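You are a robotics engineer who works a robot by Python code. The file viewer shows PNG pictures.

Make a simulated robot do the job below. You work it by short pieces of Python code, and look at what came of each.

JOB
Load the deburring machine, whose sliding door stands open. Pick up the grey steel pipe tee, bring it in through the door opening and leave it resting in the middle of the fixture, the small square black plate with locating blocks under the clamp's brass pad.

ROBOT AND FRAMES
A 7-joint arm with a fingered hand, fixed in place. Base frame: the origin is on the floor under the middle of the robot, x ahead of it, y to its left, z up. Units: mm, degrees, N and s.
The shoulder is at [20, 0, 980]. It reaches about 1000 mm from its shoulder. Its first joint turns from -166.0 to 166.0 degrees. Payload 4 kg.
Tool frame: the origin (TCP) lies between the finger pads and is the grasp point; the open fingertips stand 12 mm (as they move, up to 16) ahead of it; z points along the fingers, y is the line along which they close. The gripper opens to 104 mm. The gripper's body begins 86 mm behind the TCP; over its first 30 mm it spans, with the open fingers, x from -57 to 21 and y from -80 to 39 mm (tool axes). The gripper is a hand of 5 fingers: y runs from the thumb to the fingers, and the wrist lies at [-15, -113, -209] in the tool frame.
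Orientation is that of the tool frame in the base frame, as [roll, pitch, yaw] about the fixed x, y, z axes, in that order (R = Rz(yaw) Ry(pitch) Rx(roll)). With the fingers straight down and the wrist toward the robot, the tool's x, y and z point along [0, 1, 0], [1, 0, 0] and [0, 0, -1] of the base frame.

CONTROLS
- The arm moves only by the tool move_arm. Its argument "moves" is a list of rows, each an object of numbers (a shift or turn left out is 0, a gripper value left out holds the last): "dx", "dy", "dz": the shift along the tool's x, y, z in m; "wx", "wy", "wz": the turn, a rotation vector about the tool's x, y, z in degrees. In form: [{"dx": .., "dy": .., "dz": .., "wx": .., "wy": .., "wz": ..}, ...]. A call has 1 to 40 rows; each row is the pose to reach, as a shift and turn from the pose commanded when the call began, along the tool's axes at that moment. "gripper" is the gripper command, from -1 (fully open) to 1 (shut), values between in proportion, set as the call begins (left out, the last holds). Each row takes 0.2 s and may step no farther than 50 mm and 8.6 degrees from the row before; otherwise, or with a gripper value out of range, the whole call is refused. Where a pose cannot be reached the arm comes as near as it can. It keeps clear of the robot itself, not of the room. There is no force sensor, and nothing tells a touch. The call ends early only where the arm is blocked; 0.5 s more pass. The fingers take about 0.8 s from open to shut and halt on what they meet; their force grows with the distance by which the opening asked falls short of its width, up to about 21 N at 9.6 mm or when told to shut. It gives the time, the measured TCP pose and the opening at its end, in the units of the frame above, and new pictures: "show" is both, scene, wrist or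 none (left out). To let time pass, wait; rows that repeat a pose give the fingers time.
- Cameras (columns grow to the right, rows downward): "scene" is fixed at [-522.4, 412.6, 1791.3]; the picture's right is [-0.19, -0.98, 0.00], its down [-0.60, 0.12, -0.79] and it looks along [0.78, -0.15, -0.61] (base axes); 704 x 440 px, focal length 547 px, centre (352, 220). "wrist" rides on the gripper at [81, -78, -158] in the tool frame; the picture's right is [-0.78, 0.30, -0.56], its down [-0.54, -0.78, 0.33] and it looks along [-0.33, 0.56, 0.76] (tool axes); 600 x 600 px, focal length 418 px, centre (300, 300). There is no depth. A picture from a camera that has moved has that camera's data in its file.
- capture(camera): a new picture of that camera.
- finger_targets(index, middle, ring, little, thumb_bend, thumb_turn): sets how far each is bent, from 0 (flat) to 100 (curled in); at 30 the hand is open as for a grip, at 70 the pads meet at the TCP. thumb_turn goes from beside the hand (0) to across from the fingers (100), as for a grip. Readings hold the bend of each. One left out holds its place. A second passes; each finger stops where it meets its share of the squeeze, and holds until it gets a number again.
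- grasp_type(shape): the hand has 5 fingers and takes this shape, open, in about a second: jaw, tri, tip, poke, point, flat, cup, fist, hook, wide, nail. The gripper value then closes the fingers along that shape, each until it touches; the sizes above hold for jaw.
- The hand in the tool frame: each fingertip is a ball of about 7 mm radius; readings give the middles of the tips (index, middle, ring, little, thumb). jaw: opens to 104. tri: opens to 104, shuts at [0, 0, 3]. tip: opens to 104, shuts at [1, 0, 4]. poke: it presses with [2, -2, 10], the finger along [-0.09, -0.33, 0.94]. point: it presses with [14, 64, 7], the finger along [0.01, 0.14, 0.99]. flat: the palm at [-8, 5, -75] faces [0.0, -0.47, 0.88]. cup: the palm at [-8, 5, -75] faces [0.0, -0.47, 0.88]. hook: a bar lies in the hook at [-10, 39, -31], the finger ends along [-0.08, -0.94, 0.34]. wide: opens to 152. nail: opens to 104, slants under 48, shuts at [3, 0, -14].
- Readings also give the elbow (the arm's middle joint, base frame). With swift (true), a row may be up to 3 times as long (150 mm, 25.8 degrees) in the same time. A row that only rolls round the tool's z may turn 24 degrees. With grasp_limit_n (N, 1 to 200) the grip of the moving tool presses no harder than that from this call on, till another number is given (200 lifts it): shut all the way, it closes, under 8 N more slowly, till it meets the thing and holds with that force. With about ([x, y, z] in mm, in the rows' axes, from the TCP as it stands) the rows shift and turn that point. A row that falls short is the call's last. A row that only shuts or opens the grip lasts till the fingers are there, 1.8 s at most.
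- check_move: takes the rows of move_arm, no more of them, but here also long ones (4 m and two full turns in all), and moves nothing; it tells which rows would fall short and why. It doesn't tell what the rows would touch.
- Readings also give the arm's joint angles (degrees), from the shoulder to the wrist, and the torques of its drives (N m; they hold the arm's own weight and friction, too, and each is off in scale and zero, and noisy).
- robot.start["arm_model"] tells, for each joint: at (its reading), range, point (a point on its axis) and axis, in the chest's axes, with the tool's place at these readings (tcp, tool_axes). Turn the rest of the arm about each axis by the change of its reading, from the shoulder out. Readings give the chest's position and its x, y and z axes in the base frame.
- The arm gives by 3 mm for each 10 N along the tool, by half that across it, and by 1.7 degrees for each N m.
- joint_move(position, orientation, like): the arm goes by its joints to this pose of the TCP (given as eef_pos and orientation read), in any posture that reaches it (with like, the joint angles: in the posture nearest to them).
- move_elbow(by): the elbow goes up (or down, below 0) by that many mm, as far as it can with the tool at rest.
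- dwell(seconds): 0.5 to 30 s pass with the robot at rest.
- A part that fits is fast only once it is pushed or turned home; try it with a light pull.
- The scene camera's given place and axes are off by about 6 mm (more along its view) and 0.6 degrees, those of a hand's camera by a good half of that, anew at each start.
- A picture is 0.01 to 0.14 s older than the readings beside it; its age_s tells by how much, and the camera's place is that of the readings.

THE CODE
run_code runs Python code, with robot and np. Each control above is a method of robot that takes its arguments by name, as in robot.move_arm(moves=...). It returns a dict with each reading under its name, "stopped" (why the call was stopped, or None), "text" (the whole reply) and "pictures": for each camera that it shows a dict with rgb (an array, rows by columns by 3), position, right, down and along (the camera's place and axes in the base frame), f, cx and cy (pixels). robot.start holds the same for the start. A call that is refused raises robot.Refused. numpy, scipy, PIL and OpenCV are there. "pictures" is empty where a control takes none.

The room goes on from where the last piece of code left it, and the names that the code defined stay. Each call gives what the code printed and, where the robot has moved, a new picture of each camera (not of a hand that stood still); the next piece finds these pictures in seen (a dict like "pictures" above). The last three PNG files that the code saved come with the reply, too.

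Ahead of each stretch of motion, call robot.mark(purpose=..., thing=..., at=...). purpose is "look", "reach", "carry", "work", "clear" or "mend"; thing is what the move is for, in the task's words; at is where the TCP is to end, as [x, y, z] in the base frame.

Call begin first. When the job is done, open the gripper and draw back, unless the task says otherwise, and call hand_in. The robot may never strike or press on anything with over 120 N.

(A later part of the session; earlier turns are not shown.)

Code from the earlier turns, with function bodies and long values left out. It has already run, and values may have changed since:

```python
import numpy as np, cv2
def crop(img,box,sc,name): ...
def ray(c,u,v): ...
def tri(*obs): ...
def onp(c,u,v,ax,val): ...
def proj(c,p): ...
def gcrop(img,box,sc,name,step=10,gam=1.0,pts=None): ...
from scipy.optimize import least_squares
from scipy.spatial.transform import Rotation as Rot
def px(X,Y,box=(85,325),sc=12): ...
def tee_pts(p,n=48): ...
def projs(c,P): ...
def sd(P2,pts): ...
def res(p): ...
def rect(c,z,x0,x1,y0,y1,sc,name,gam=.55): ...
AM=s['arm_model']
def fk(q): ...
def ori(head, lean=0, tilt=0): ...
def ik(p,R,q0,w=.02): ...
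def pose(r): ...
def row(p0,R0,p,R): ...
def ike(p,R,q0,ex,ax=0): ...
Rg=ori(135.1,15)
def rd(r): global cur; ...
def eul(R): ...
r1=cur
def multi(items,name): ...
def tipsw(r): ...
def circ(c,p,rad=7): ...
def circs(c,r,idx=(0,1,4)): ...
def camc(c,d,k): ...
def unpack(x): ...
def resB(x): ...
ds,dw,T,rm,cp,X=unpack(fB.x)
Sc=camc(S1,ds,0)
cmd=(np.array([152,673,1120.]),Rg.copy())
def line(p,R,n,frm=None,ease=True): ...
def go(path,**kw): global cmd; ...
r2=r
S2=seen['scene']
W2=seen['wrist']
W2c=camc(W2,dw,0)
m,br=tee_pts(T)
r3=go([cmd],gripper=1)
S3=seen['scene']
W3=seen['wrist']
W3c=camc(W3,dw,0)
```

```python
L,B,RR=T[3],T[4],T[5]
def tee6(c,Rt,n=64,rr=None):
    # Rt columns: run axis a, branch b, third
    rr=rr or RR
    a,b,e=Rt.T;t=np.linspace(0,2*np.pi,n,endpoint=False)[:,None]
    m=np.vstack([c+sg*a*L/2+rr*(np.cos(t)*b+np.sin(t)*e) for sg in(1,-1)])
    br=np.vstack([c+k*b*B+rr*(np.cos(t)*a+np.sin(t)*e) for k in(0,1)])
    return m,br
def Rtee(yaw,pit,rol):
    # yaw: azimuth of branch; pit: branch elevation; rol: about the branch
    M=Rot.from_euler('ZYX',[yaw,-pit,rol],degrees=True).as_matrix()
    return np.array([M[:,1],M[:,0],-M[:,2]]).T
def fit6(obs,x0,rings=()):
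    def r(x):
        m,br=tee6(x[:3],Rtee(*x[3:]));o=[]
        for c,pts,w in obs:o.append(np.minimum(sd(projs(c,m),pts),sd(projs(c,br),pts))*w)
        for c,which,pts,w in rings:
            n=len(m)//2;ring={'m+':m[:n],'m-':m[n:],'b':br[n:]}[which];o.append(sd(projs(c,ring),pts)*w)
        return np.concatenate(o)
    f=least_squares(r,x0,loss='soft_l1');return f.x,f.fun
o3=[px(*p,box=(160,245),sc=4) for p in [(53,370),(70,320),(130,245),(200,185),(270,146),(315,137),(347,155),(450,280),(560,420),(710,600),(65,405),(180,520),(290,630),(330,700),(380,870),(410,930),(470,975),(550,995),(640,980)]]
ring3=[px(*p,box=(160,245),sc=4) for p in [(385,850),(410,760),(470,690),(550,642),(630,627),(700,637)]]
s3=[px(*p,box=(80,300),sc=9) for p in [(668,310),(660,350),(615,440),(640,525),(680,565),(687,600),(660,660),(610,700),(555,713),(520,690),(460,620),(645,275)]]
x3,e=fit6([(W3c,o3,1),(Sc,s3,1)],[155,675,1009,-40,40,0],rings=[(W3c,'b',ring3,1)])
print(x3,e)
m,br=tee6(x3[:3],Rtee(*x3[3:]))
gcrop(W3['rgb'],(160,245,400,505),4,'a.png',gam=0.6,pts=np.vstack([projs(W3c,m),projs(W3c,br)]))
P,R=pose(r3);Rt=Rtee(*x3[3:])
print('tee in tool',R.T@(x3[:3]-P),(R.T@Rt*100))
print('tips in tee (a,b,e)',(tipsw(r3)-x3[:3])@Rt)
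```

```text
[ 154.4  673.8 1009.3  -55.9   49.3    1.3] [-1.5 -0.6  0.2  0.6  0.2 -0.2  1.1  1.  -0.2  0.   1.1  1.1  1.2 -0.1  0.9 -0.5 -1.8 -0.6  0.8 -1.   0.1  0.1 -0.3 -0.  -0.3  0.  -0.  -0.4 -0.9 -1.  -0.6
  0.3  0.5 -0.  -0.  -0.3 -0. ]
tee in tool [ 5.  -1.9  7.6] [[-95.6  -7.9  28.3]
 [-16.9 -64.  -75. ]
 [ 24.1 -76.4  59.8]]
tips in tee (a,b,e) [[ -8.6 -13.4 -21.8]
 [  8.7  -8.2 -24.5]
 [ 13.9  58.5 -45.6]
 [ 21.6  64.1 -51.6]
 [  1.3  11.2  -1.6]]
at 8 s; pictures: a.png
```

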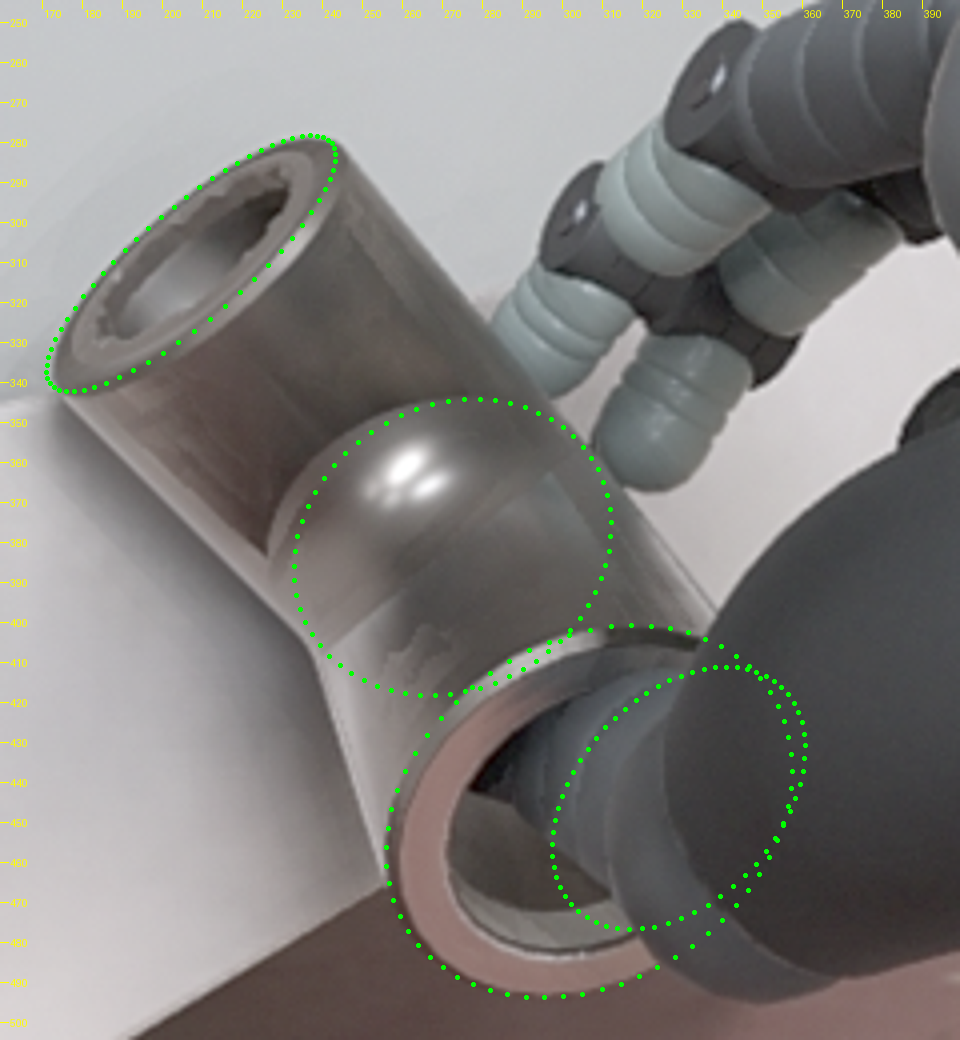

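```python
P,R=pose(r3);Rt=Rtee(*x3[3:])
cT=R.T@(x3[:3]-P);RtT=R.T@Rt      # tee in the tool frame
def tool_for(c,yaw,pit,rol=0):
    Rr=Rtee(yaw,pit,rol)@RtT.T
    return np.array(c,float)-Rr@cT,Rr
from scipy.interpolate import PchipInterpolator,CubicSpline
def spline(keys,step=40,astep=6.5,ease=3):
    K=np.array(keys,float);d=np.r_[0,np.cumsum(np.maximum(np.linalg.norm(np.diff(K[:,:3],axis=0),axis=1)/step,np.linalg.norm(np.diff(K[:,3:],axis=0),axis=1)/astep))]
    f=PchipInterpolator(d,K);u=np.linspace(0,d[-1],2000);V=f(u)
    ds=np.maximum(np.linalg.norm(np.diff(V[:,:3],axis=0),axis=1)/step,np.linalg.norm(np.diff(V[:,3:],axis=0),axis=1)/astep)
    sl=np.r_[0,np.cumsum(ds)];n=int(np.ceil(sl[-1]))+ease-1
    w=np.minimum(1,np.minimum(np.arange(1,n+1),np.arange(n,0,-1))/ease);w=np.cumsum(w)/w.sum()
    return f(np.interp(w*sl[-1],sl,u))
def sim(V,q0,every=1):
    q=np.array(q0,float)
    for i,v in enumerate(V):
        p,Rr=tool_for(v[:3],*v[3:]);q,e=ik(p,Rr,q);_,_,pts,_=fk(q)
        if i%every==0 or i==len(V)-1:print(i,v.round(),'q',q.round(),'el',pts[3].round(),'wr',pts[5].round(),'cam',(p+Rr@[81,-78,-158]).round(),round(e,1))
    return q
np.set_printoptions(precision=1,linewidth=220)
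keys=[[154,674,1045,-56,49,1],[150,620,1085,-66,46,0],[150,480,1095,-95,40,0],[175,310,1095,-128,34,0],[230,130,1095,-160,32,0],[310,-40,1095,-183,32,0],[410,-170,1095,-190,32,0],[500,-235,1095,-186,32,0]]
V=spline(keys);print(len(V))
q=sim(V,r3['joint angles'])
q=sim(spline([keys[-1],[640,-275,1070,-180,20,0],[695,-275,1040,-180,15,0],[695,-275,1010,-180,15,0]]),q,2)
```

```text
31
0 [ 153.  665. 1054.  -58.   48.    1.] q [-62.  34.  16.  62.  20.  55. -71.] el [ 117.  187. 1296.] wr [ 204.  555. 1267.] cam [ 121.  528. 1193.] 0.0
1 [ 151.  646. 1071.  -61.   47.    0.] q [-62.  29.  16.  66.  21.  53. -68.] el [ 107.  163. 1312.] wr [ 198.  530. 1282.] cam [ 112.  510. 1209.] 0.0
2 [ 150.  614. 1086.  -67.   46.    0.] q [-61.  22.  14.  75.  22.  49. -64.] el [  89.  124. 1332.] wr [ 187.  489. 1293.] cam [  98.  480. 1221.] 0.0
3 [ 150.  584. 1090.  -73.   44.    0.] q [-61.  16.  13.  83.  22.  44. -60.] el [  70.   89. 1346.] wr [ 175.  451. 1293.] cam [  85.  453. 1222.] 0.0
4 [ 150.  555. 1092.  -79.   43.    0.] q [-61.  10.  12.  90.  21.  39. -54.] el [  51.   57. 1354.] wr [ 162.  415. 1293.] cam [  72.  428. 1223.] 0.0
5 [ 150.  525. 1094.  -86.   42.    0.] q [-62.   4.  11.  96.  18.  35. -47.] el [  34.   25. 1359.] wr [ 147.  381. 1292.] cam [  59.  406. 1222.] 0.0
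6 [ 150.  496. 1095.  -92.   41.    0.] q [-61.  -1.  11. 102.  13.  32. -38.] el [  17.   -6. 1360.] wr [ 131.  349. 1290.] cam [  47.  384. 1221.] 0.0
7 [ 150.  465. 1095.  -98.   39.    0.] q [-59.  -7.  13. 107.   7.  30. -28.] el [  -2.  -37. 1358.] wr [ 115.  317. 1287.] cam [  35.  362. 1218.] 0.0
8 [ 153.  434. 1095. -104.   38.    0.] q [-55. -12.  16. 112.   2.  29. -18.] el [ -25.  -65. 1352.] wr [ 101.  287. 1283.] cam [  27.  342. 1216.] 0.0
9 [ 157.  403. 1095. -110.   37.    0.] q [-50. -18.  19. 116.  -2.  29. -11.] el [ -54.  -89. 1342.] wr [  88.  258. 1280.] cam [  21.  322. 1213.] 0.0
10 [ 163.  371. 1095. -116.   36.    0.] q [-46. -23.  21. 120.  -4.  30.  -5.] el [ -85. -109. 1329.] wr [  77.  231. 1276.] cam [  18.  303. 1210.] 0.0
11 [ 169.  338. 1095. -123.   35.    0.] q [-42. -29.  22. 123.  -5.  31.  -1.] el [-117. -124. 1312.] wr [  67.  206. 1273.] cam [  17.  285. 1208.] 0.0
12 [ 176.  305. 1095. -129.   34.    0.] q [-39. -35.  23. 126.  -5.  34.   2.] el [-148. -136. 1293.] wr [  59.  182. 1271.] cam [  17.  267. 1206.] 0.0
13 [ 184.  272. 1095. -135.   33.    0.] q [-36. -40.  22. 128.  -6.  37.   5.] el [-177. -142. 1273.] wr [  53.  161. 1269.] cam [  21.  250. 1205.] 0.0
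14 [ 193.  238. 1095. -141.   33.    0.] q [-33. -44.  21. 130.  -7.  40.   6.] el [-202. -143. 1253.] wr [  49.  141. 1268.] cam [  29.  234. 1204.] 0.0
15 [ 204.  203. 1095. -148.   32.    0.] q [-30. -48.  19. 131.  -9.  42.   7.] el [-223. -140. 1236.] wr [  50.  123. 1267.] cam [  39.  217. 1203.] 0.0
16 [ 216.  167. 1095. -154.   32.    0.] q [-27. -50.  16. 133. -11.  44.   8.] el [-241. -132. 1222.] wr [  53.  103. 1266.] cam [  54.  199. 1202.] 0.0
17 [ 230.  131. 1095. -160.   32.    0.] q [-24. -52.  13. 133. -13.  45.   8.] el [-255. -122. 1213.] wr [  61.   84. 1265.] cam [  71.  179. 1202.] 0.0
18 [ 244.   95. 1095. -166.   32.    0.] q [-21. -53.   9. 134. -15.  46.   7.] el [-263. -108. 1209.] wr [  71.   65. 1265.] cam [  90.  158. 1202.] 0.0
19 [ 259.   59. 1095. -171.   32.    0.] q [-17. -52.   5. 134. -18.  45.   7.] el [-267.  -90. 1212.] wr [  84.   46. 1265.] cam [ 112.  137. 1202.] 0.0
20 [ 275.   24. 1095. -176.   32.    0.] q [-14. -51.   1. 134. -21.  43.   6.] el [-264.  -73. 1221.] wr [ 100.   26. 1265.] cam [ 136.  114. 1202.] 0.0
21 [ 293.  -10. 1095. -180.   32.    0.] q [-12. -48.  -3. 133. -23.  41.   5.] el [-255.  -58. 1235.] wr [ 118.    5. 1265.] cam [ 161.   90. 1202.] 0.0
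22 [ 312.  -44. 1095. -183.   32.    0.] q [-11. -44.  -8. 132. -25.  38.   3.] el [-240.  -49. 1253.] wr [ 139.  -20. 1265.] cam [ 186.   63. 1202.] 0.0
23 [ 333.  -77. 1095. -186.   32.    0.] q [-10. -40. -14. 130. -26.  34.   1.] el [-219.  -44. 1272.] wr [ 160.  -45. 1265.] cam [ 211.   36. 1202.] 0.0
24 [ 356. -108. 1095. -188.   32.    0.] q [-11. -35. -19. 127. -27.  31.  -1.] el [-194.  -42. 1291.] wr [ 184.  -71. 1265.] cam [ 238.    8. 1202.] 0.0
25 [ 380. -138. 1095. -189.   32.    0.] q [-13. -30. -26. 124. -26.  28.  -4.] el [-164.  -43. 1310.] wr [ 210.  -96. 1265.] cam [ 265.  -19. 1202.] 0.0
26 [ 406. -167. 1095. -190.   32.    0.] q [-18. -25. -34. 120. -24.  25.  -8.] el [-131.  -49. 1325.] wr [ 237. -122. 1265.] cam [ 293.  -46. 1202.] 0.0
27 [ 436. -192. 1095. -190.   32.    0.] q [-27. -20. -46. 116. -19.  23. -14.] el [ -97.  -60. 1336.] wr [ 265. -149. 1265.] cam [ 321.  -72. 1202.] 0.0
28 [ 467. -215. 1095. -188.   32.    0.] q [-43. -18. -63. 110. -14.  22. -22.] el [ -63.  -79. 1342.] wr [ 296. -176. 1265.] cam [ 350.  -97. 1202.] 0.0
29 [ 489. -229. 1095. -187.   32.    0.] q [-57. -18. -76. 106. -13.  22. -25.] el [ -43.  -98. 1342.] wr [ 317. -194. 1265.] cam [ 369. -114. 1202.] 0.0
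30 [ 500. -235. 1095. -186.   32.    0.] q [-64. -19. -83. 104. -14.  22. -26.] el [ -33. -109. 1340.] wr [ 327. -203. 1265.] cam [ 378. -122. 1202.] 0.0
0 [ 511. -240. 1095. -185.   31.    0.] q [-69. -20. -87. 103. -15.  21. -26.] el [ -27. -120. 1338.] wr [ 335. -209. 1263.] cam [ 386. -128. 1200.] 0.0
2 [ 564. -261. 1089. -182.   27.    0.] q [ -86.  -27. -101.   97.  -20.   17.  -28.] el [   9. -173. 1318.] wr [ 375. -240. 1242.] cam [ 426. -157. 1183.] 0.0
4 [ 631. -275. 1073. -180.   21.    0.] q [-100.  -35. -112.   91.  -24.    9.  -28.] el [  59. -214. 1292.] wr [ 426. -260. 1206.] cam [ 480. -175. 1152.] 0.0
6 [ 694. -275. 1045. -180.   15.    0.] q [-113.  -40. -122.   86.  -25.   -1.  -28.] el [ 115. -227. 1269.] wr [ 477. -261. 1157.] cam [ 536. -175. 1109.] 0.0
8 [ 695. -275. 1010. -180.   15.    0.] q [-114.  -42. -125.   88.  -25.   -5.  -29.] el [ 125. -234. 1260.] wr [ 478. -261. 1122.] cam [ 537. -175. 1074.] 0.0
at 8 s; pictures: none, as the robot has not moved
```

```python
qq,e=ik(np.array(r2['eef_pos']),pose(r2)[1],np.array(r1['joint angles']));print(qq,r2['joint angles'])
keys=[[154,674,1045,-56,49,1],[135,630,1085,-62,46,0],[75,510,1095,-80,42,0],[55,370,1095,-105,38,0],[115,240,1095,-135,35,0],[230,110,1095,-163,33,0],[350,-50,1095,-183,32,0],[430,-165,1095,-188,32,0],[500,-235,1095,-186,32,0]]
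V=spline(keys);print(len(V))
q=sim(V,r3['joint angles'])
q=sim(spline([keys[-1],[640,-275,1070,-180,20,0],[695,-275,1040,-180,15,0],[695,-275,1010,-180,15,0]]),q,2)
```

```text
[-62.8  36.8  16.   63.3  20.5  52.3 -75.1] [-62.4, 37.0, 16.8, 63.2, 19.8, 52.3, -74.8]
32
0 [ 151.  666. 1055.  -57.   48.    1.] q [-63.  34.  16.  61.  20.  56. -71.] el [ 118.  188. 1295.] wr [ 204.  558. 1268.] cam [ 121.  530. 1194.] 0.0
1 [ 144.  650. 1073.  -59.   47.    0.] q [-62.  30.  16.  65.  21.  54. -69.] el [ 108.  167. 1310.] wr [ 195.  536. 1284.] cam [ 110.  513. 1211.] 0.0
2 [ 129.  618. 1087.  -64.   45.    0.] q [-62.  22.  16.  74.  23.  49. -66.] el [  88.  126. 1332.] wr [ 174.  494. 1294.] cam [  86.  480. 1222.] 0.0
3 [ 110.  584. 1091.  -69.   44.    0.] q [-62.  15.  15.  84.  23.  44. -61.] el [  65.   86. 1347.] wr [ 146.  454. 1295.] cam [  56.  448. 1224.] 0.0
4 [  91.  551. 1094.  -74.   43.    0.] q [-64.   8.  15.  92.  21.  39. -54.] el [  43.   46. 1357.] wr [ 116.  414. 1295.] cam [  26.  418. 1225.] 0.0
5 [  76.  515. 1095.  -79.   42.    0.] q [-65.   1.  15.  99.  17.  36. -45.] el [  22.    5. 1360.] wr [  89.  373. 1294.] cam [  -1.  387. 1224.] 0.0
6 [  68.  478. 1095.  -85.   41.    0.] q [-63.  -6.  17. 106.  12.  33. -35.] el [   1.  -38. 1358.] wr [  66.  331. 1291.] cam [ -22.  356. 1222.] 0.0
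7 [  62.  442. 1095.  -92.   40.    0.] q [-60. -13.  21. 112.   8.  32. -25.] el [ -25.  -76. 1350.] wr [  43.  292. 1288.] cam [ -41.  328. 1219.] 0.0
8 [  57.  407. 1095.  -98.   39.    0.] q [-55. -21.  25. 117.   5.  33. -16.] el [ -57. -111. 1335.] wr [  22.  258. 1285.] cam [ -58.  303. 1217.] 0.0
9 [  55.  375. 1095. -104.   38.    0.] q [-52. -28.  28. 120.   4.  35. -10.] el [ -91. -139. 1316.] wr [   4.  227. 1283.] cam [ -71.  282. 1216.] 0.0
10 [  58.  345. 1095. -110.   37.    0.] q [-49. -34.  29. 123.   4.  38.  -5.] el [-122. -161. 1293.] wr [ -10.  202. 1281.] cam [ -78.  265. 1214.] 0.0
11 [  67.  318. 1095. -117.   37.    0.] q [-46. -40.  29. 125.   3.  41.  -1.] el [-150. -175. 1271.] wr [ -17.  181. 1279.] cam [ -77.  252. 1213.] 0.0
12 [  82.  292. 1095. -123.   36.    0.] q [-43. -45.  28. 127.   2.  44.   2.] el [-174. -182. 1251.] wr [ -18.  163. 1277.] cam [ -70.  241. 1211.] 0.0
13 [  98.  266. 1095. -129.   36.    0.] q [-41. -48.  27. 128.   1.  46.   4.] el [-196. -185. 1233.] wr [ -16.  147. 1276.] cam [ -58.  231. 1210.] 0.0
14 [ 116.  239. 1095. -135.   35.    0.] q [-38. -52.  25. 130.  -1.  49.   5.] el [-216. -183. 1215.] wr [ -12.  132. 1274.] cam [ -44.  220. 1209.] 0.0
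15 [ 136.  211. 1095. -142.   34.    0.] q [-35. -54.  23. 131.  -3.  50.   6.] el [-233. -176. 1202.] wr [  -4.  118. 1273.] cam [ -26.  210. 1208.] 0.0
16 [ 160.  185. 1095. -148.   34.    0.] q [-31. -55.  20. 132.  -5.  51.   6.] el [-247. -163. 1196.] wr [   9.  107. 1271.] cam [  -2.  200. 1207.] 0.0
17 [ 187.  157. 1095. -154.   34.    0.] q [-28. -55.  17. 133.  -8.  50.   7.] el [-257. -145. 1196.] wr [  28.   95. 1270.] cam [  27.  190. 1206.] 0.0
18 [ 214.  129. 1095. -160.   33.    0.] q [-24. -54.  13. 133. -11.  49.   7.] el [-262. -126. 1201.] wr [  48.   83. 1269.] cam [  57.  177. 1205.] 0.0
19 [ 238.  100. 1095. -165.   33.    0.] q [-21. -53.  10. 134. -14.  47.   6.] el [-264. -107. 1209.] wr [  69.   68. 1268.] cam [  86.  161. 1204.] 0.0
20 [ 262.   69. 1095. -169.   33.    0.] q [-18. -51.   6. 134. -16.  44.   5.] el [-261.  -89. 1221.] wr [  90.   51. 1267.] cam [ 115.  143. 1204.] 0.0
21 [ 286.   38. 1095. -174.   32.    0.] q [-15. -48.   2. 133. -19.  41.   5.] el [-253.  -71. 1235.] wr [ 111.   34. 1267.] cam [ 144.  123. 1203.] 0.0
22 [ 309.    7. 1095. -178.   32.    0.] q [-12. -44.  -2. 132. -21.  38.   4.] el [-239.  -55. 1252.] wr [ 134.   15. 1266.] cam [ 173.  101. 1202.] 0.0
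23 [ 331.  -24. 1095. -181.   32.    0.] q [-10. -40.  -6. 131. -23.  35.   3.] el [-221.  -44. 1270.] wr [ 157.   -7. 1265.] cam [ 201.   78. 1202.] 0.0
24 [ 354.  -56. 1095. -183.   32.    0.] q [-10. -36. -11. 129. -24.  32.   1.] el [-199.  -39. 1288.] wr [ 180.  -31. 1265.] cam [ 227.   51. 1202.] 0.0
25 [ 376.  -88. 1095. -185.   32.    0.] q [-11. -31. -17. 126. -24.  29.  -2.] el [-175.  -38. 1304.] wr [ 203.  -57. 1265.] cam [ 253.   24. 1202.] 0.0
26 [ 397. -120. 1095. -187.   32.    0.] q [-13. -27. -24. 123. -23.  26.  -6.] el [-149.  -40. 1318.] wr [ 225.  -85. 1265.] cam [ 277.   -5. 1202.] 0.0
27 [ 419. -152. 1095. -188.   32.    0.] q [-18. -23. -33. 120. -20.  24. -11.] el [-120.  -46. 1330.] wr [ 248. -114. 1265.] cam [ 302.  -35. 1202.] 0.0
28 [ 444. -181. 1095. -188.   32.    0.] q [-27. -19. -45. 115. -15.  22. -18.] el [ -89.  -56. 1340.] wr [ 273. -143. 1265.] cam [ 327.  -64. 1202.] 0.0
29 [ 471. -209. 1095. -187.   32.    0.] q [-43. -16. -62. 110.  -9.  21. -26.] el [ -58.  -72. 1345.] wr [ 300. -173. 1265.] cam [ 352.  -93. 1202.] 0.0
30 [ 490. -226. 1095. -187.   32.    0.] q [-56. -16. -77. 106.  -8.  22. -29.] el [ -39.  -89. 1345.] wr [ 318. -192. 1265.] cam [ 370. -112. 1202.] 0.0
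31 [ 500. -235. 1095. -186.   32.    0.] q [-63. -17. -83. 104.  -9.  22. -30.] el [ -30. -100. 1343.] wr [ 327. -203. 1265.] cam [ 378. -122. 1202.] 0.0
0 [ 511. -240. 1095. -185.   31.    0.] q [-69. -18. -88. 103.  -9.  21. -30.] el [ -24. -111. 1341.] wr [ 335. -209. 1263.] cam [ 386. -128. 1200.] 0.0
2 [ 564. -261. 1089. -182.   27.    0.] q [ -87.  -26. -103.   97.  -15.   16.  -31.] el [  11. -166. 1322.] wr [ 375. -240. 1242.] cam [ 426. -157. 1183.] 0.0
4 [ 631. -275. 1073. -180.   21.    0.] q [-101.  -34. -113.   91.  -19.    9.  -32.] el [  60. -210. 1294.] wr [ 426. -260. 1206.] cam [ 480. -175. 1152.] 0.0
6 [ 694. -275. 1045. -180.   15.    0.] q [-113.  -40. -122.   86.  -20.   -1.  -33.] el [ 115. -228. 1269.] wr [ 477. -261. 1157.] cam [ 536. -175. 1109.] 0.0
8 [ 695. -275. 1010. -180.   15.    0.] q [-114.  -43. -124.   88.  -21.   -5.  -34.] el [ 124. -236. 1259.] wr [ 478. -261. 1122.] cam [ 537. -175. 1074.] 0.0
at 8 s; pictures: none, as the robot has not moved
```

```python
robot.mark(purpose='carry',thing='grey steel pipe tee',at=[690,-275,1015])
p0=cmd[0].copy()
r4=go([(p0+[0,0,8],Rg),(p0+[0,0,24],Rg),(p0+[-2,-6,48],Rg),(p0+[-5,-18,68],Rg),(p0+[-7,-26,76],Rg)])
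```

```text
{'stopped': None, 'time_s': 10.0, 'eef_pos': [147.9, 651.9, 1094.3], 'orientation': [179.9, 15.0, -135.2], 'opening': 8.2, 'bend': [69.0, 70.0, 100.0, 100.0, 69.0, 100.0], 'fingertips': [[7.2, 9.7, 2.3], [-10.3, 9.1, 1.1], [-25.1, -4.0, -64.9], [-37.4, -4.1, -71.0], [1.3, -6.8, 2.0]], 'joint angles': [-61.8, 31.1, 17.2, 60.8, 19.0, 59.7, -71.0], 'joint torques': [0.78, -24.01, 1.85, -11.76, 0.96, -0.92, 0.03], 'elbow': [113.8, 170.8, 1303.8]}
at 10 s; pictures: scene, wrist
```

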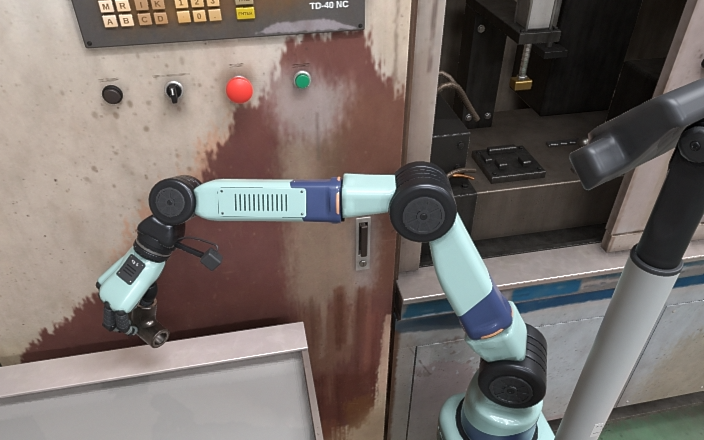

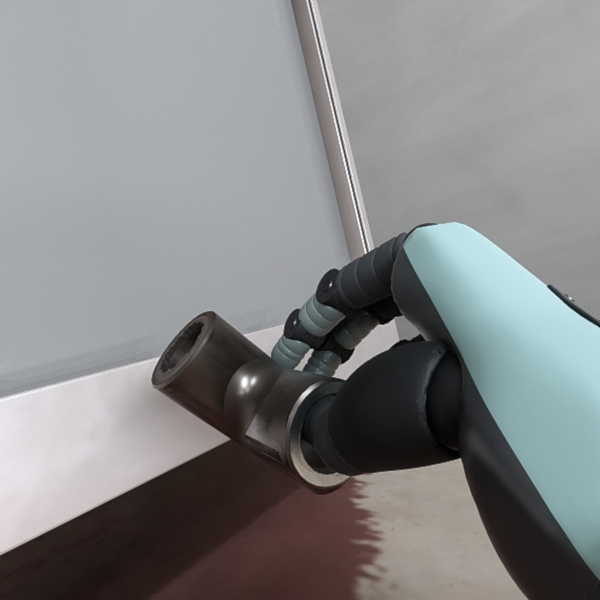

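```python
S4=seen['scene'];W4=seen['wrist'];W4c=camc(W4,dw,0)
gcrop(W4['rgb'],(140,265,380,505),4,'a.png',gam=0.6)
gcrop(S4['rgb'],(90,270,190,365),9,'b.png',gam=0.6,pts=circs(Sc,r4))
```

```text
at 10 s; pictures: a.png, b.png
```

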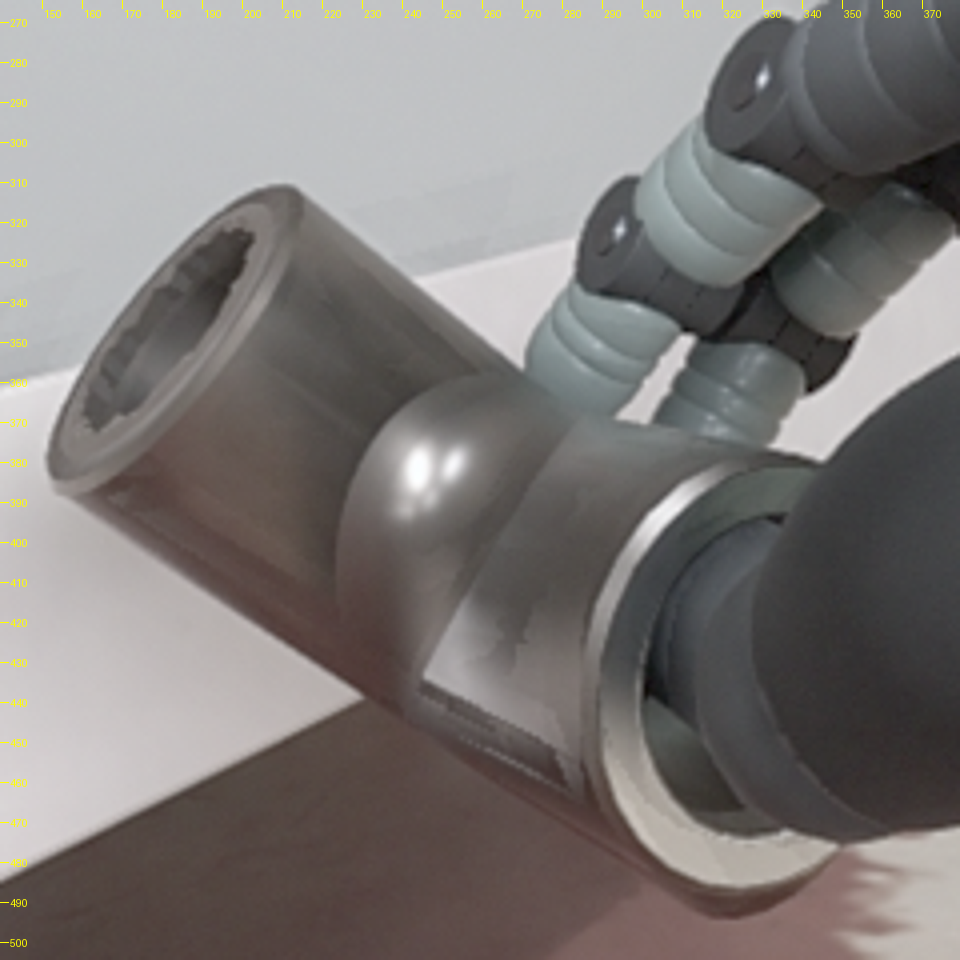

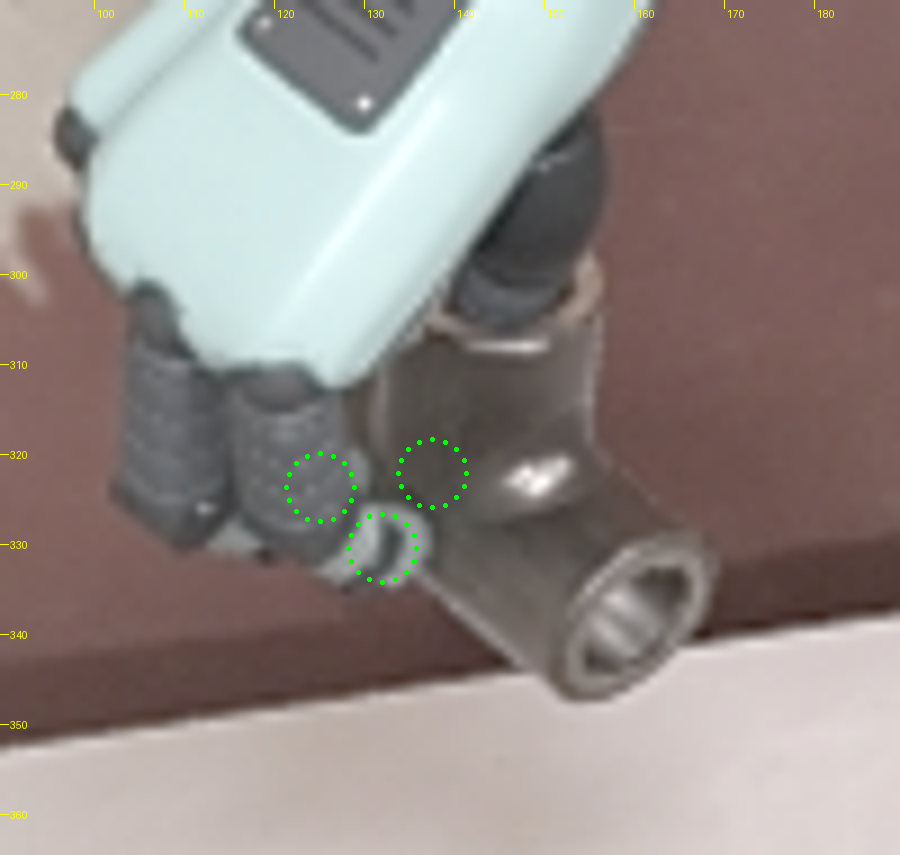

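```python
o4=[px(*p,box=(140,265),sc=4) for p in [(47,460),(65,395),(120,305),(190,230),(250,190),(285,183),(305,197),(400,272),(500,355),(620,418),(62,495),(200,583),(350,688),(480,772),(620,858),(725,918)]]
ring4=[px(*p,box=(140,265),sc=4) for p in [(582,690),(590,610),(625,535),(680,478),(740,452),(800,455),(592,780),(640,858),(730,890),(800,875)]]
s4=[px(*p,box=(90,270),sc=9) for p in [(602,280),(600,340),(597,420),(630,480),(690,535),(715,570),(700,625),(650,680),(595,702),(560,690),(490,635),(425,575),(385,400),(590,255)]]
x4,e=fit6([(W4c,o4,1),(Sc,s4,1)],[155,640,1085,-45,70,0],rings=[(W4c,'b',ring4,1)])
print(x4,e)
m,br=tee6(x4[:3],Rtee(*x4[3:]))
gcrop(W4['rgb'],(140,265,380,505),4,'a.png',gam=0.6,pts=np.vstack([projs(W4c,m),projs(W4c,br)]))
gcrop(S4['rgb'],(90,270,190,365),9,'b.png',gam=0.6,pts=np.vstack([projs(Sc,m),projs(Sc,br)]))
P,R=pose(r4);Rt=Rtee(*x4[3:])
print('tee in tool',R.T@(x4[:3]-P),(R.T@Rt*100),sep='\n')
print('tips in tee (a,b,e)',(tipsw(r4)-x4[:3])@Rt,sep='\n')
print('wrist,cam in tee',(P+R@[-15,-113,-209]-x4[:3])@Rt,(P+R@[81,-78,-158]-x4[:3])@Rt)
```

```text
[ 156.8  640.3 1081.9  -71.9   71.8   24.3] [ -1.4   0.1   1.1   0.7  -0.4  -0.1   0.3   0.6   0.    0.3   0.5  -0.2   1.1   0.8  -0.5   0.1  -1.2  -0.7   0.2  -0.3  -0.7  -0.8  -0.4  -0.3  -0.7  -0.5   0.1  -0.1 -11.1  -0.7  -1.1   0.4   0.8   0.9   0.4  -0.6
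  -0.3   0.5   0.4   1.3]
tee in tool
[  5.  -14.5  11.5]
[[-98.9 -11.1   9.4]
 [ -6.1 -27.7 -95.9]
 [ 13.2 -95.4  26.7]]
tips in tee (a,b,e)
[[ -4.8   1.8 -25.5]
 [ 12.3   5.  -26.9]
 [ 19.   73.3 -33.3]
 [ 30.4  80.5 -36. ]
 [  1.9   7.3 -10.3]]
wrist,cam in tee [ -3.4 239.9  33.6] [-93.8 170.9  22.8]
at 10 s; pictures: a.png, b.png
```

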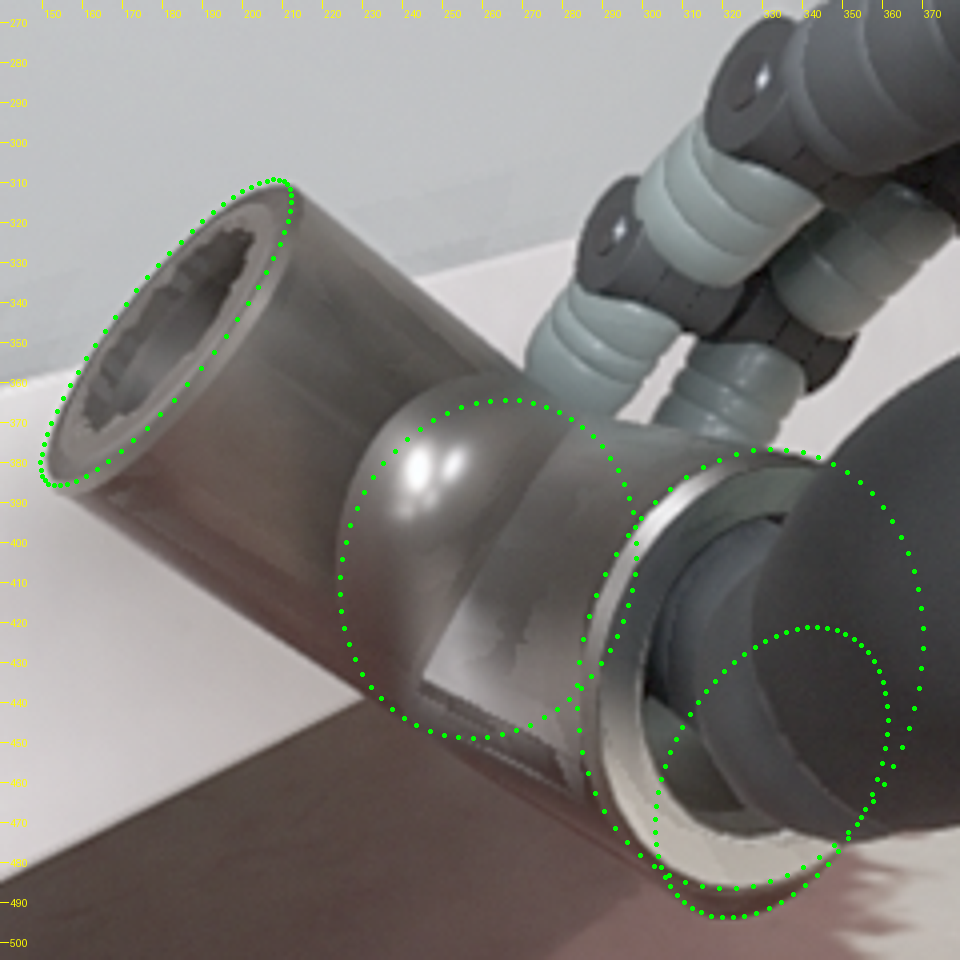

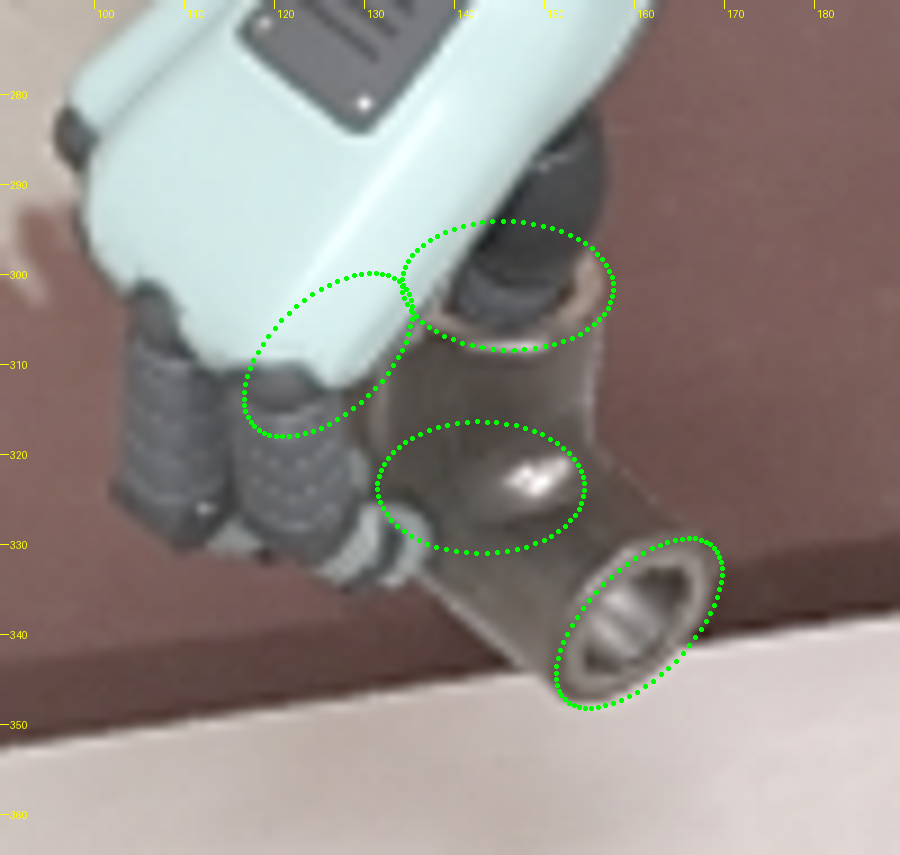

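```python
P,R=pose(r4);Rt=Rtee(*x4[3:])
cT=R.T@(x4[:3]-P);RtT=R.T@Rt
Rw=np.array([W4c['right'],W4c['down'],W4c['along']]).T;camR=R.T@Rw;camP=R.T@(W4c['position']-P)
def wcam(p,Rr):
    M=Rr@camR;return dict(position=p+Rr@camP,right=M[:,0],down=M[:,1],along=M[:,2],f=417.9,cx=300.,cy=300.)
plate=np.array([[750,-201,990],[752,-360,990],[609,-360,990],[609,-202,990.],[680,-280,1215],[540,-160,1030]])
for v in ([440,-210,1110,-200,52,0],[450,-230,1100,-195,50,0],[480,-250,1090,-195,50,0],[500,-260,1080,-190,45,0],[697,-280,1050,-180,28,0]):
    p,Rr=tool_for(v[:3],*v[3:]);print(v,projs(wcam(p,Rr),plate).round().tolist())
lo,hi=np.array(AM['range']).T
# final posture family
p,Rr=tool_for([697,-280,1010],-180,28,0)
for ey in(-100,-170,-240,-300):
    qf,e=ike(p,Rr,np.array([-100,-40,-110,88,-20,10,-30.]),ey,1);print(qf,e.round(2),fk(qf)[2][3],fk(qf)[2][5])
```

```text
[440, -210, 1110, -200, 52, 0] [[141.0, 171.0], [254.0, 243.0], [268.0, 335.0], [130.0, 272.0], [383.0, 95.0], [93.0, 289.0]]
[450, -230, 1100, -195, 50, 0] [[144.0, 181.0], [258.0, 260.0], [268.0, 352.0], [124.0, 275.0], [390.0, 102.0], [76.0, 281.0]]
[480, -250, 1090, -195, 50, 0] [[128.0, 177.0], [253.0, 263.0], [263.0, 364.0], [99.0, 282.0], [399.0, 87.0], [31.0, 293.0]]
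[500, -260, 1080, -190, 45, 0] [[127.0, 205.0], [254.0, 296.0], [263.0, 399.0], [89.0, 303.0], [403.0, 109.0], [12.0, 300.0]]
[697, -280, 1050, -180, 28, 0] [[51.0, 348.0], [274.0, 486.0], [349.0, 793.0], [-169.0, 670.0], [570.0, 132.0], [12177.0, -5997.0]]
[-125.4  -36.7 -147.    90.   -49.1  -25.6   15.5] 1.55 [ 151.4 -185.2 1284.7] [ 468.2 -274.  1094.7]
[-125.3  -37.  -147.    89.7  -49.7  -25.9   15.9] 0.31 [ 152.2 -186.8 1283.4] [ 468.8 -276.  1093.2]
[-114.   -43.7 -128.5   89.6  -43.2  -18.7   -1.9] 0.0 [ 127.1 -240.  1254.5] [ 468.9 -276.5 1092.8]
[-105.7  -55.1 -109.9   89.6  -13.7  -12.   -45.9] 0.0 [ 104.4 -300.  1197.5] [ 468.9 -276.5 1092.8]
at 10 s; pictures: none, as the robot has not moved
```

```python
qa=np.array(r4['joint angles'])
pd,Rd=tool_for([450,-230,1105],-195,50,0)
qd,e=ike(pd,Rd,np.array([-90,-40,-80,110,-20,30,-30.]),-270,1);print(qd,e,fk(qd)[2][3],fk(qd)[2][5])
mt,bt=tee6(cT,RtT,n=6)
handpts=np.vstack([mt,bt,[[24,50,-30],[-58,50,-60],[24,45,-90],[-58,45,-90],[-58,-80,-100],[24,-80,-100],[100,-78,-158],[81,-100,-158],[81,-78,-178]]])
def boxd(p,lo_,hi_):
    d=np.maximum(np.maximum(np.array(lo_)-p,p-np.array(hi_)),0);return np.linalg.norm(d,axis=-1)
OBS={'cab':([295,135,0],[900,1500,2200]),'btn':([255,300,1400],[300,700,2000]),'postL':([350,70,0],[400,140,2200]),'postR':([325,-900,0],[400,-390,2200]),'sill':([262,-900,0],[400,140,932]),'cart':([-400,360,0],[192,950,992]),'head':([-200,-90,1430],[30,90,1700]),'mast':([-185,-35,0],[-115,35,1500]),'base':([-50,-70,0],[90,70,1040])}
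def clear(q):
    P,R,pts,_=fk(q);H=P+handpts@R.T
    t=np.linspace(0,1,7)[:,None]
    A=np.vstack([pts[3]*(1-t)+pts[5]*t,pts[6]]);U=(pts[1]*(1-t)+pts[3]*t)[3:]
    o={}
    for k,(a,b) in OBS.items():
        d=min(boxd(H,a,b).min(),boxd(A,a,b).min()-50)
        if k!='base':d=min(d,boxd(U,a,b).min()-50)
        o[k]=d
    return o
def pathq(qs_,n=10):
    return [a*(1-t)+b*t for a,b in zip(qs_[:-1],qs_[1:]) for t in np.linspace(0,1,n+1)[1:]]
def cost(qm):
    o=[(qm-(qa+qd)/2)*.08]
    for q in pathq([qa,qm,qd],8):
        c=clear(q);o.append([max(0,(60 if k in('head','mast','cart') else 75)-v) for k,v in c.items()])
        P,R,_,_=fk(q);el=np.degrees(np.arcsin((R@RtT)[2,1]));ro=np.degrees(np.arcsin((R@RtT)[2,0]))
        o.append([.05*(el-58),.05*ro,.02*(P[2]-1110)])
    return np.concatenate([np.ravel(a) for a in o])
fm=least_squares(cost,np.array([-80,-40,-10,125,0,40,-10.]),bounds=(lo+5,hi-5));qm=fm.x;print(qm)
for q in pathq([qa,qm,qd],8):
    P,R,pts,_=fk(q);c=clear(q);k=min(c,key=c.get)
    print(P.round(),'el',pts[3].round(),'wr',pts[5].round(),'branch',np.degrees(np.arcsin((R@RtT)[2,1])).round(),k,round(c[k]),'cab',round(c['cab']))
```

```text
[-67.8 -50.1 -60.1 112.  -82.9  47.6  38.2] 3.5915987701747746e-05 [ -90.  -270.  1223.8] [ 276.6 -179.9 1267.2]
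[-59.5 -50.4  -3.9 128.9  36.6  84.6 -38.2]
[ 132.  587. 1127.] el [  85.  119. 1335.] wr [ 182.  486. 1338.] branch 74.0 btn 46 cab 63
[ 116.  519. 1151.] el [  54.   62. 1353.] wr [ 166.  425. 1364.] branch 76.0 head 30 cab 79
[  98.  450. 1166.] el [  22.    3. 1360.] wr [ 150.  360. 1381.] branch 76.0 head 18 cab 95
[  77.  382. 1172.] el [ -11.  -56. 1355.] wr [ 135.  294. 1386.] branch 75.0 head 15 cab 110
[  54.  316. 1168.] el [ -44. -112. 1337.] wr [ 120.  228. 1380.] branch 73.0 head 22 cab 125
[  28.  256. 1156.] el [ -75. -165. 1309.] wr [ 106.  165. 1363.] branch 69.0 head 37 cab 139
[   0.  202. 1136.] el [-103. -212. 1270.] wr [  91.  108. 1335.] branch 64.0 mast 52 cab 156
[ -30.  157. 1109.] el [-129. -252. 1222.] wr [  78.   58. 1297.] branch 59.0 mast 59 cab 181
[  45.  147. 1105.] el [-124. -255. 1222.] wr [ 106.   35. 1307.] branch 64.0 base 51 cab 159
[ 123.  124. 1104.] el [-119. -257. 1223.] wr [ 135.   10. 1313.] branch 69.0 base 59 cab 86
[ 200.   88. 1104.] el [-114. -260. 1223.] wr [ 163.  -17. 1315.] branch 72.0 cab 47 cab 47
[ 272.   38. 1106.] el [-110. -262. 1223.] wr [ 190.  -47. 1313.] branch 71.0 cab 49 cab 49
[ 335.  -23. 1109.] el [-105. -264. 1223.] wr [ 216.  -78. 1307.] branch 68.0 postL 50 cab 108
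[ 388.  -91. 1112.] el [-100. -266. 1223.] wr [ 239. -111. 1298.] branch 63.0 mast 73 cab 133
[ 429. -163. 1117.] el [ -95. -268. 1224.] wr [ 259. -145. 1284.] branch 57.0 mast 76 cab 175
[ 458. -235. 1122.] el [ -90. -270. 1224.] wr [ 277. -180. 1267.] branch 50.0 mast 78 cab 223
at 10 s; pictures: none, as the robot has not moved
```

```python
want=dict(cab=90,btn=60,postL=90,postR=90,sill=80,cart=60,head=20,mast=70,base=60)
def cost2(x):
    qm,qd_=x[:7],x[7:]
    o=[(qm-(qa+qd_)/2)*.08,(qd_-np.array([-105,-50,-105,95,-30,5,-20.]))*.05]
    P,R,_,_=fk(qd_);o.append((P-pd)*[.15,.15,.5]);o.append(np.degrees(Rot.from_matrix(R@Rd.T).as_rotvec())*.8)
    for q in pathq([qa,qm,qd_],8):
        c=clear(q);o.append([max(0,want[k]-v) for k,v in c.items()])
        P,R,_,_=fk(q);el=np.degrees(np.arcsin((R@RtT)[2,1]));ro=np.degrees(np.arcsin((R@RtT)[2,0]))
        o.append([.06*(el-58),.06*ro,.02*(P[2]-1110)])
    return np.concatenate([np.ravel(a) for a in o])
fm=least_squares(cost2,np.r_[qm,qd],bounds=(np.r_[lo,lo]+5,np.r_[hi,hi]-5),max_nfev=60);qm2,qd2=fm.x[:7],fm.x[7:];print(qm2,qd2)
for q in pathq([qa,qm2,qd2],8):
    P,R,pts,_=fk(q);c=clear(q)
    print(P.round(),'el',pts[3].round(),'wr',pts[5].round(),'branch',np.degrees(np.arcsin((R@RtT)[2,:2])).round(),{k:round(v) for k,v in c.items() if v<100})
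P,R,_,_=fk(qd2);print(projs(wcam(P,R),plate).round().tolist(),P+R@cT,R@RtT*100)
```

```text
[-83.1 -37.2   2.3 119.6  -5.3 109.9 -19.8] [ -88.7  -78.9  -42.5  111.7 -102.    88.6   33. ]
[ 112.  584. 1111.] el [  83.  132. 1331.] wr [ 158.  504. 1331.] branch [ 3. 80.] {'cab': 87, 'btn': 69, 'cart': 88, 'head': 70}
[  85.  511. 1124.] el [  56.   85. 1349.] wr [ 121.  459. 1354.] branch [-0. 87.] {'btn': 92, 'head': 35}
[  66.  435. 1134.] el [  33.   34. 1358.] wr [  90.  409. 1370.] branch [-3. 85.] {'head': 21, 'mast': 91}
[  53.  356. 1140.] el [  14.  -19. 1359.] wr [  65.  357. 1378.] branch [-4. 78.] {'head': 16, 'mast': 79}
[  45.  278. 1141.] el [   0.  -74. 1352.] wr [  47.  302. 1379.] branch [-4. 72.] {'head': 19, 'mast': 72}
[  41.  201. 1137.] el [  -8. -128. 1337.] wr [  34.  248. 1371.] branch [-4. 66.] {'head': 26, 'mast': 68}
[  39.  127. 1128.] el [ -10. -180. 1313.] wr [  27.  196. 1356.] branch [-2. 60.] {'head': 38, 'mast': 69, 'base': 78}
[  39.   58. 1112.] el [  -7. -228. 1283.] wr [  24.  147. 1333.] branch [ 0. 55.] {'head': 55, 'mast': 74, 'base': 59}
[  91.   49. 1124.] el [  -8. -255. 1260.] wr [  51.  109. 1351.] branch [10. 62.] {'head': 34, 'mast': 92, 'base': 60}
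[ 146.   31. 1138.] el [  -7. -280. 1236.] wr [  79.   68. 1363.] branch [17. 68.] {'cab': 97, 'head': 33, 'base': 64}
[ 200.    2. 1150.] el [  -5. -302. 1209.] wr [ 107.   24. 1369.] branch [20. 70.] {'cab': 90, 'postL': 89, 'head': 48, 'base': 97}
[ 253.  -36. 1160.] el [  -3. -322. 1181.] wr [ 136.  -22. 1367.] branch [19. 69.] {'cab': 96, 'postL': 90, 'head': 74}
[ 302.  -83. 1163.] el [  -0. -339. 1151.] wr [ 166.  -67. 1358.] branch [16. 66.] {'postL': 88}
[ 348. -136. 1158.] el [   3. -353. 1119.] wr [ 196. -111. 1340.] branch [11. 62.] {}
[ 388. -192. 1145.] el [   7. -365. 1086.] wr [ 225. -153. 1315.] branch [ 5. 58.] {}
[ 422. -249. 1123.] el [  11. -373. 1053.] wr [ 254. -191. 1282.] branch [-0. 54.] {'postR': 96}
[[139.0, 135.0], [254.0, 217.0], [258.0, 304.0], [116.0, 225.0], [376.0, 52.0], [65.0, 225.0]] [ 413.8 -243.3 1106.7] [[-29.2 -55.9 -77.6]
 [-95.6  17.1  23.7]
 [ -0.   81.1 -58.5]]
at 10 s; pictures: none, as the robot has not moved
```

```python
want.update(cab=75,postL=75,head=15,btn=55)
l2=np.r_[lo,lo]+5;l2[8]=-60
x0=np.r_[qm2,qd2];x0[8]=-59
fm=least_squares(cost2,x0,bounds=(l2,np.r_[hi,hi]-5),max_nfev=80);qm2,qd2=fm.x[:7],fm.x[7:];print(qm2,qd2)
for q in pathq([qa,qm2,qd2],8):
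    P,R,pts,_=fk(q);c=clear(q)
    print(P.round(),'el',pts[3].round(),'wr',pts[5].round(),'branch',np.degrees(np.arcsin((R@RtT)[2,:2])).round(),{k:round(v) for k,v in c.items() if v<100})
P,R,_,_=fk(qd2);print(projs(wcam(P,R),plate).round().tolist(),P+R@cT,R@RtT*100)
def teepar(P,R):
    Rt=R@RtT;M=np.array([Rt[:,1],Rt[:,0],-Rt[:,2]]).T;a=Rot.from_matrix(M).as_euler('ZYX',degrees=True)
    return np.r_[P+R@cT,a[0]-360*(a[0]>0),-a[1],a[2]]
k0=teepar(P,R);print(k0)
q=sim(spline([k0,[580,-275,1080,-186,40,0],[697,-280,1045,-180,28,0],[697,-280,1010,-180,28,0]]),qd2,1)
```

```text
[-77.1 -47.3  -7.2 125.5 -38.5 110.  -28. ] [-73.8 -59.9 -54.8 112.6 -89.5  61.7  38.3]
[ 144.  573. 1113.] el [  81.  124. 1334.] wr [ 167.  494. 1337.] branch [ 7. 81.] {'cab': 78, 'btn': 58, 'cart': 87, 'head': 64}
[ 147.  488. 1131.] el [  51.   69. 1352.] wr [ 140.  438. 1364.] branch [ 7. 82.] {'cab': 90, 'btn': 70, 'head': 30}
[ 155.  398. 1147.] el [  24.   10. 1360.] wr [ 119.  378. 1382.] branch [ 8. 74.] {'cab': 82, 'btn': 88, 'head': 17, 'mast': 87}
[ 162.  305. 1158.] el [   1.  -50. 1356.] wr [ 102.  315. 1389.] branch [11. 67.] {'cab': 76, 'head': 13, 'mast': 67}
[ 167.  213. 1163.] el [ -17. -111. 1342.] wr [  91.  251. 1386.] branch [13. 60.] {'cab': 75, 'head': 17, 'mast': 67}
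[ 169.  123. 1159.] el [ -31. -169. 1316.] wr [  84.  189. 1372.] branch [17. 54.] {'cab': 79, 'head': 28, 'mast': 70}
[ 167.   40. 1145.] el [ -39. -224. 1281.] wr [  80.  131. 1348.] branch [20. 49.] {'cab': 90, 'head': 48, 'mast': 81, 'base': 84}
[ 163.  -33. 1122.] el [ -42. -272. 1238.] wr [  78.   80. 1314.] branch [24. 45.] {'head': 76, 'mast': 95, 'base': 59}
[ 200.  -37. 1123.] el [ -46. -279. 1230.] wr [ 107.   57. 1322.] branch [29. 51.] {'cab': 95, 'postL': 98, 'head': 83, 'mast': 96, 'base': 81}
[ 238.  -47. 1126.] el [ -49. -285. 1222.] wr [ 135.   30. 1327.] branch [31. 56.] {'postL': 74, 'head': 92, 'mast': 97}
[ 278.  -64. 1130.] el [ -53. -291. 1214.] wr [ 163.    0. 1328.] branch [30. 60.] {'postL': 74, 'mast': 98}
[ 317.  -88. 1132.] el [ -57. -296. 1205.] wr [ 189.  -32. 1325.] branch [26. 62.] {'postL': 75, 'mast': 99}
[ 354. -117. 1134.] el [ -60. -301. 1197.] wr [ 212.  -66. 1318.] branch [21. 61.] {'mast': 100}
[ 388. -153. 1133.] el [ -64. -307. 1188.] wr [ 233. -102. 1307.] branch [14. 59.] {}
[ 418. -193. 1129.] el [ -68. -311. 1179.] wr [ 252. -140. 1292.] branch [ 7. 55.] {}
[ 443. -235. 1122.] el [ -72. -316. 1171.] wr [ 267. -177. 1272.] branch [ 0. 52.] {}
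[[143.0, 166.0], [255.0, 245.0], [263.0, 335.0], [122.0, 259.0], [383.0, 90.0], [76.0, 264.0]] [ 435.1 -230.5 1105.4] [[-27.7 -59.6 -75.4]
 [-96.1  17.8  21.2]
 [  0.8  78.3 -62.2]]
[ 435.1 -230.5 1105.4 -196.6   51.5    0.7]
0 [ 447. -236. 1104. -196.   51.    1.] q [-75. -61. -56. 112. -91.  60.  37.] el [ -64. -320. 1167.] wr [ 276. -185. 1268.] cam [ 350. -112. 1221.] 0.0
1 [ 471. -246. 1101. -194.   49.    0.] q [-78. -62. -60. 109. -93.  57.  36.] el [ -50. -328. 1159.] wr [ 294. -200. 1260.] cam [ 367. -125. 1214.] 0.0
2 [ 508. -260. 1095. -191.   46.    0.] q [-82. -64. -64. 106. -97.  52.  34.] el [ -26. -339. 1145.] wr [ 321. -221. 1245.] cam [ 393. -142. 1202.] 0.0
3 [ 545. -270. 1088. -188.   43.    0.] q [ -87.  -67.  -67.  103. -101.   47.   32.] el [  -1. -349. 1129.] wr [ 349. -238. 1227.] cam [ 419. -157. 1188.] 0.0
4 [ 583. -275. 1079. -186.   40.    0.] q [ -91.  -70.  -71.   99. -106.   42.   32.] el [  26. -357. 1111.] wr [ 378. -251. 1207.] cam [ 447. -167. 1171.] 0.0
5 [ 622. -277. 1073. -184.   36.    0.] q [ -95.  -73.  -73.   96. -111.   37.   32.] el [  54. -362. 1092.] wr [ 408. -260. 1186.] cam [ 476. -174. 1154.] 0.0
6 [ 661. -279. 1065. -182.   32.    0.] q [-100.  -76.  -75.   92. -116.   32.   32.] el [  83. -364. 1069.] wr [ 439. -269. 1163.] cam [ 506. -180. 1136.] 0.0
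7 [ 696. -280. 1049. -180.   28.    0.] q [-104.  -81.  -76.   88. -123.   28.   32.] el [ 110. -364. 1039.] wr [ 468. -276. 1132.] cam [ 534. -186. 1110.] 0.0
8 [ 697. -280. 1023. -180.   28.    0.] q [-104.  -84.  -77.   89. -128.   27.   35.] el [ 110. -367. 1020.] wr [ 469. -277. 1106.] cam [ 535. -186. 1083.] 0.0
9 [ 697. -280. 1010. -180.   28.    0.] q [-103.  -84.  -79.   90. -130.   25.   38.] el [ 107. -368. 1020.] wr [ 469. -277. 1093.] cam [ 535. -186. 1070.] 0.0
at 10 s; pictures: none, as the robot has not moved
```

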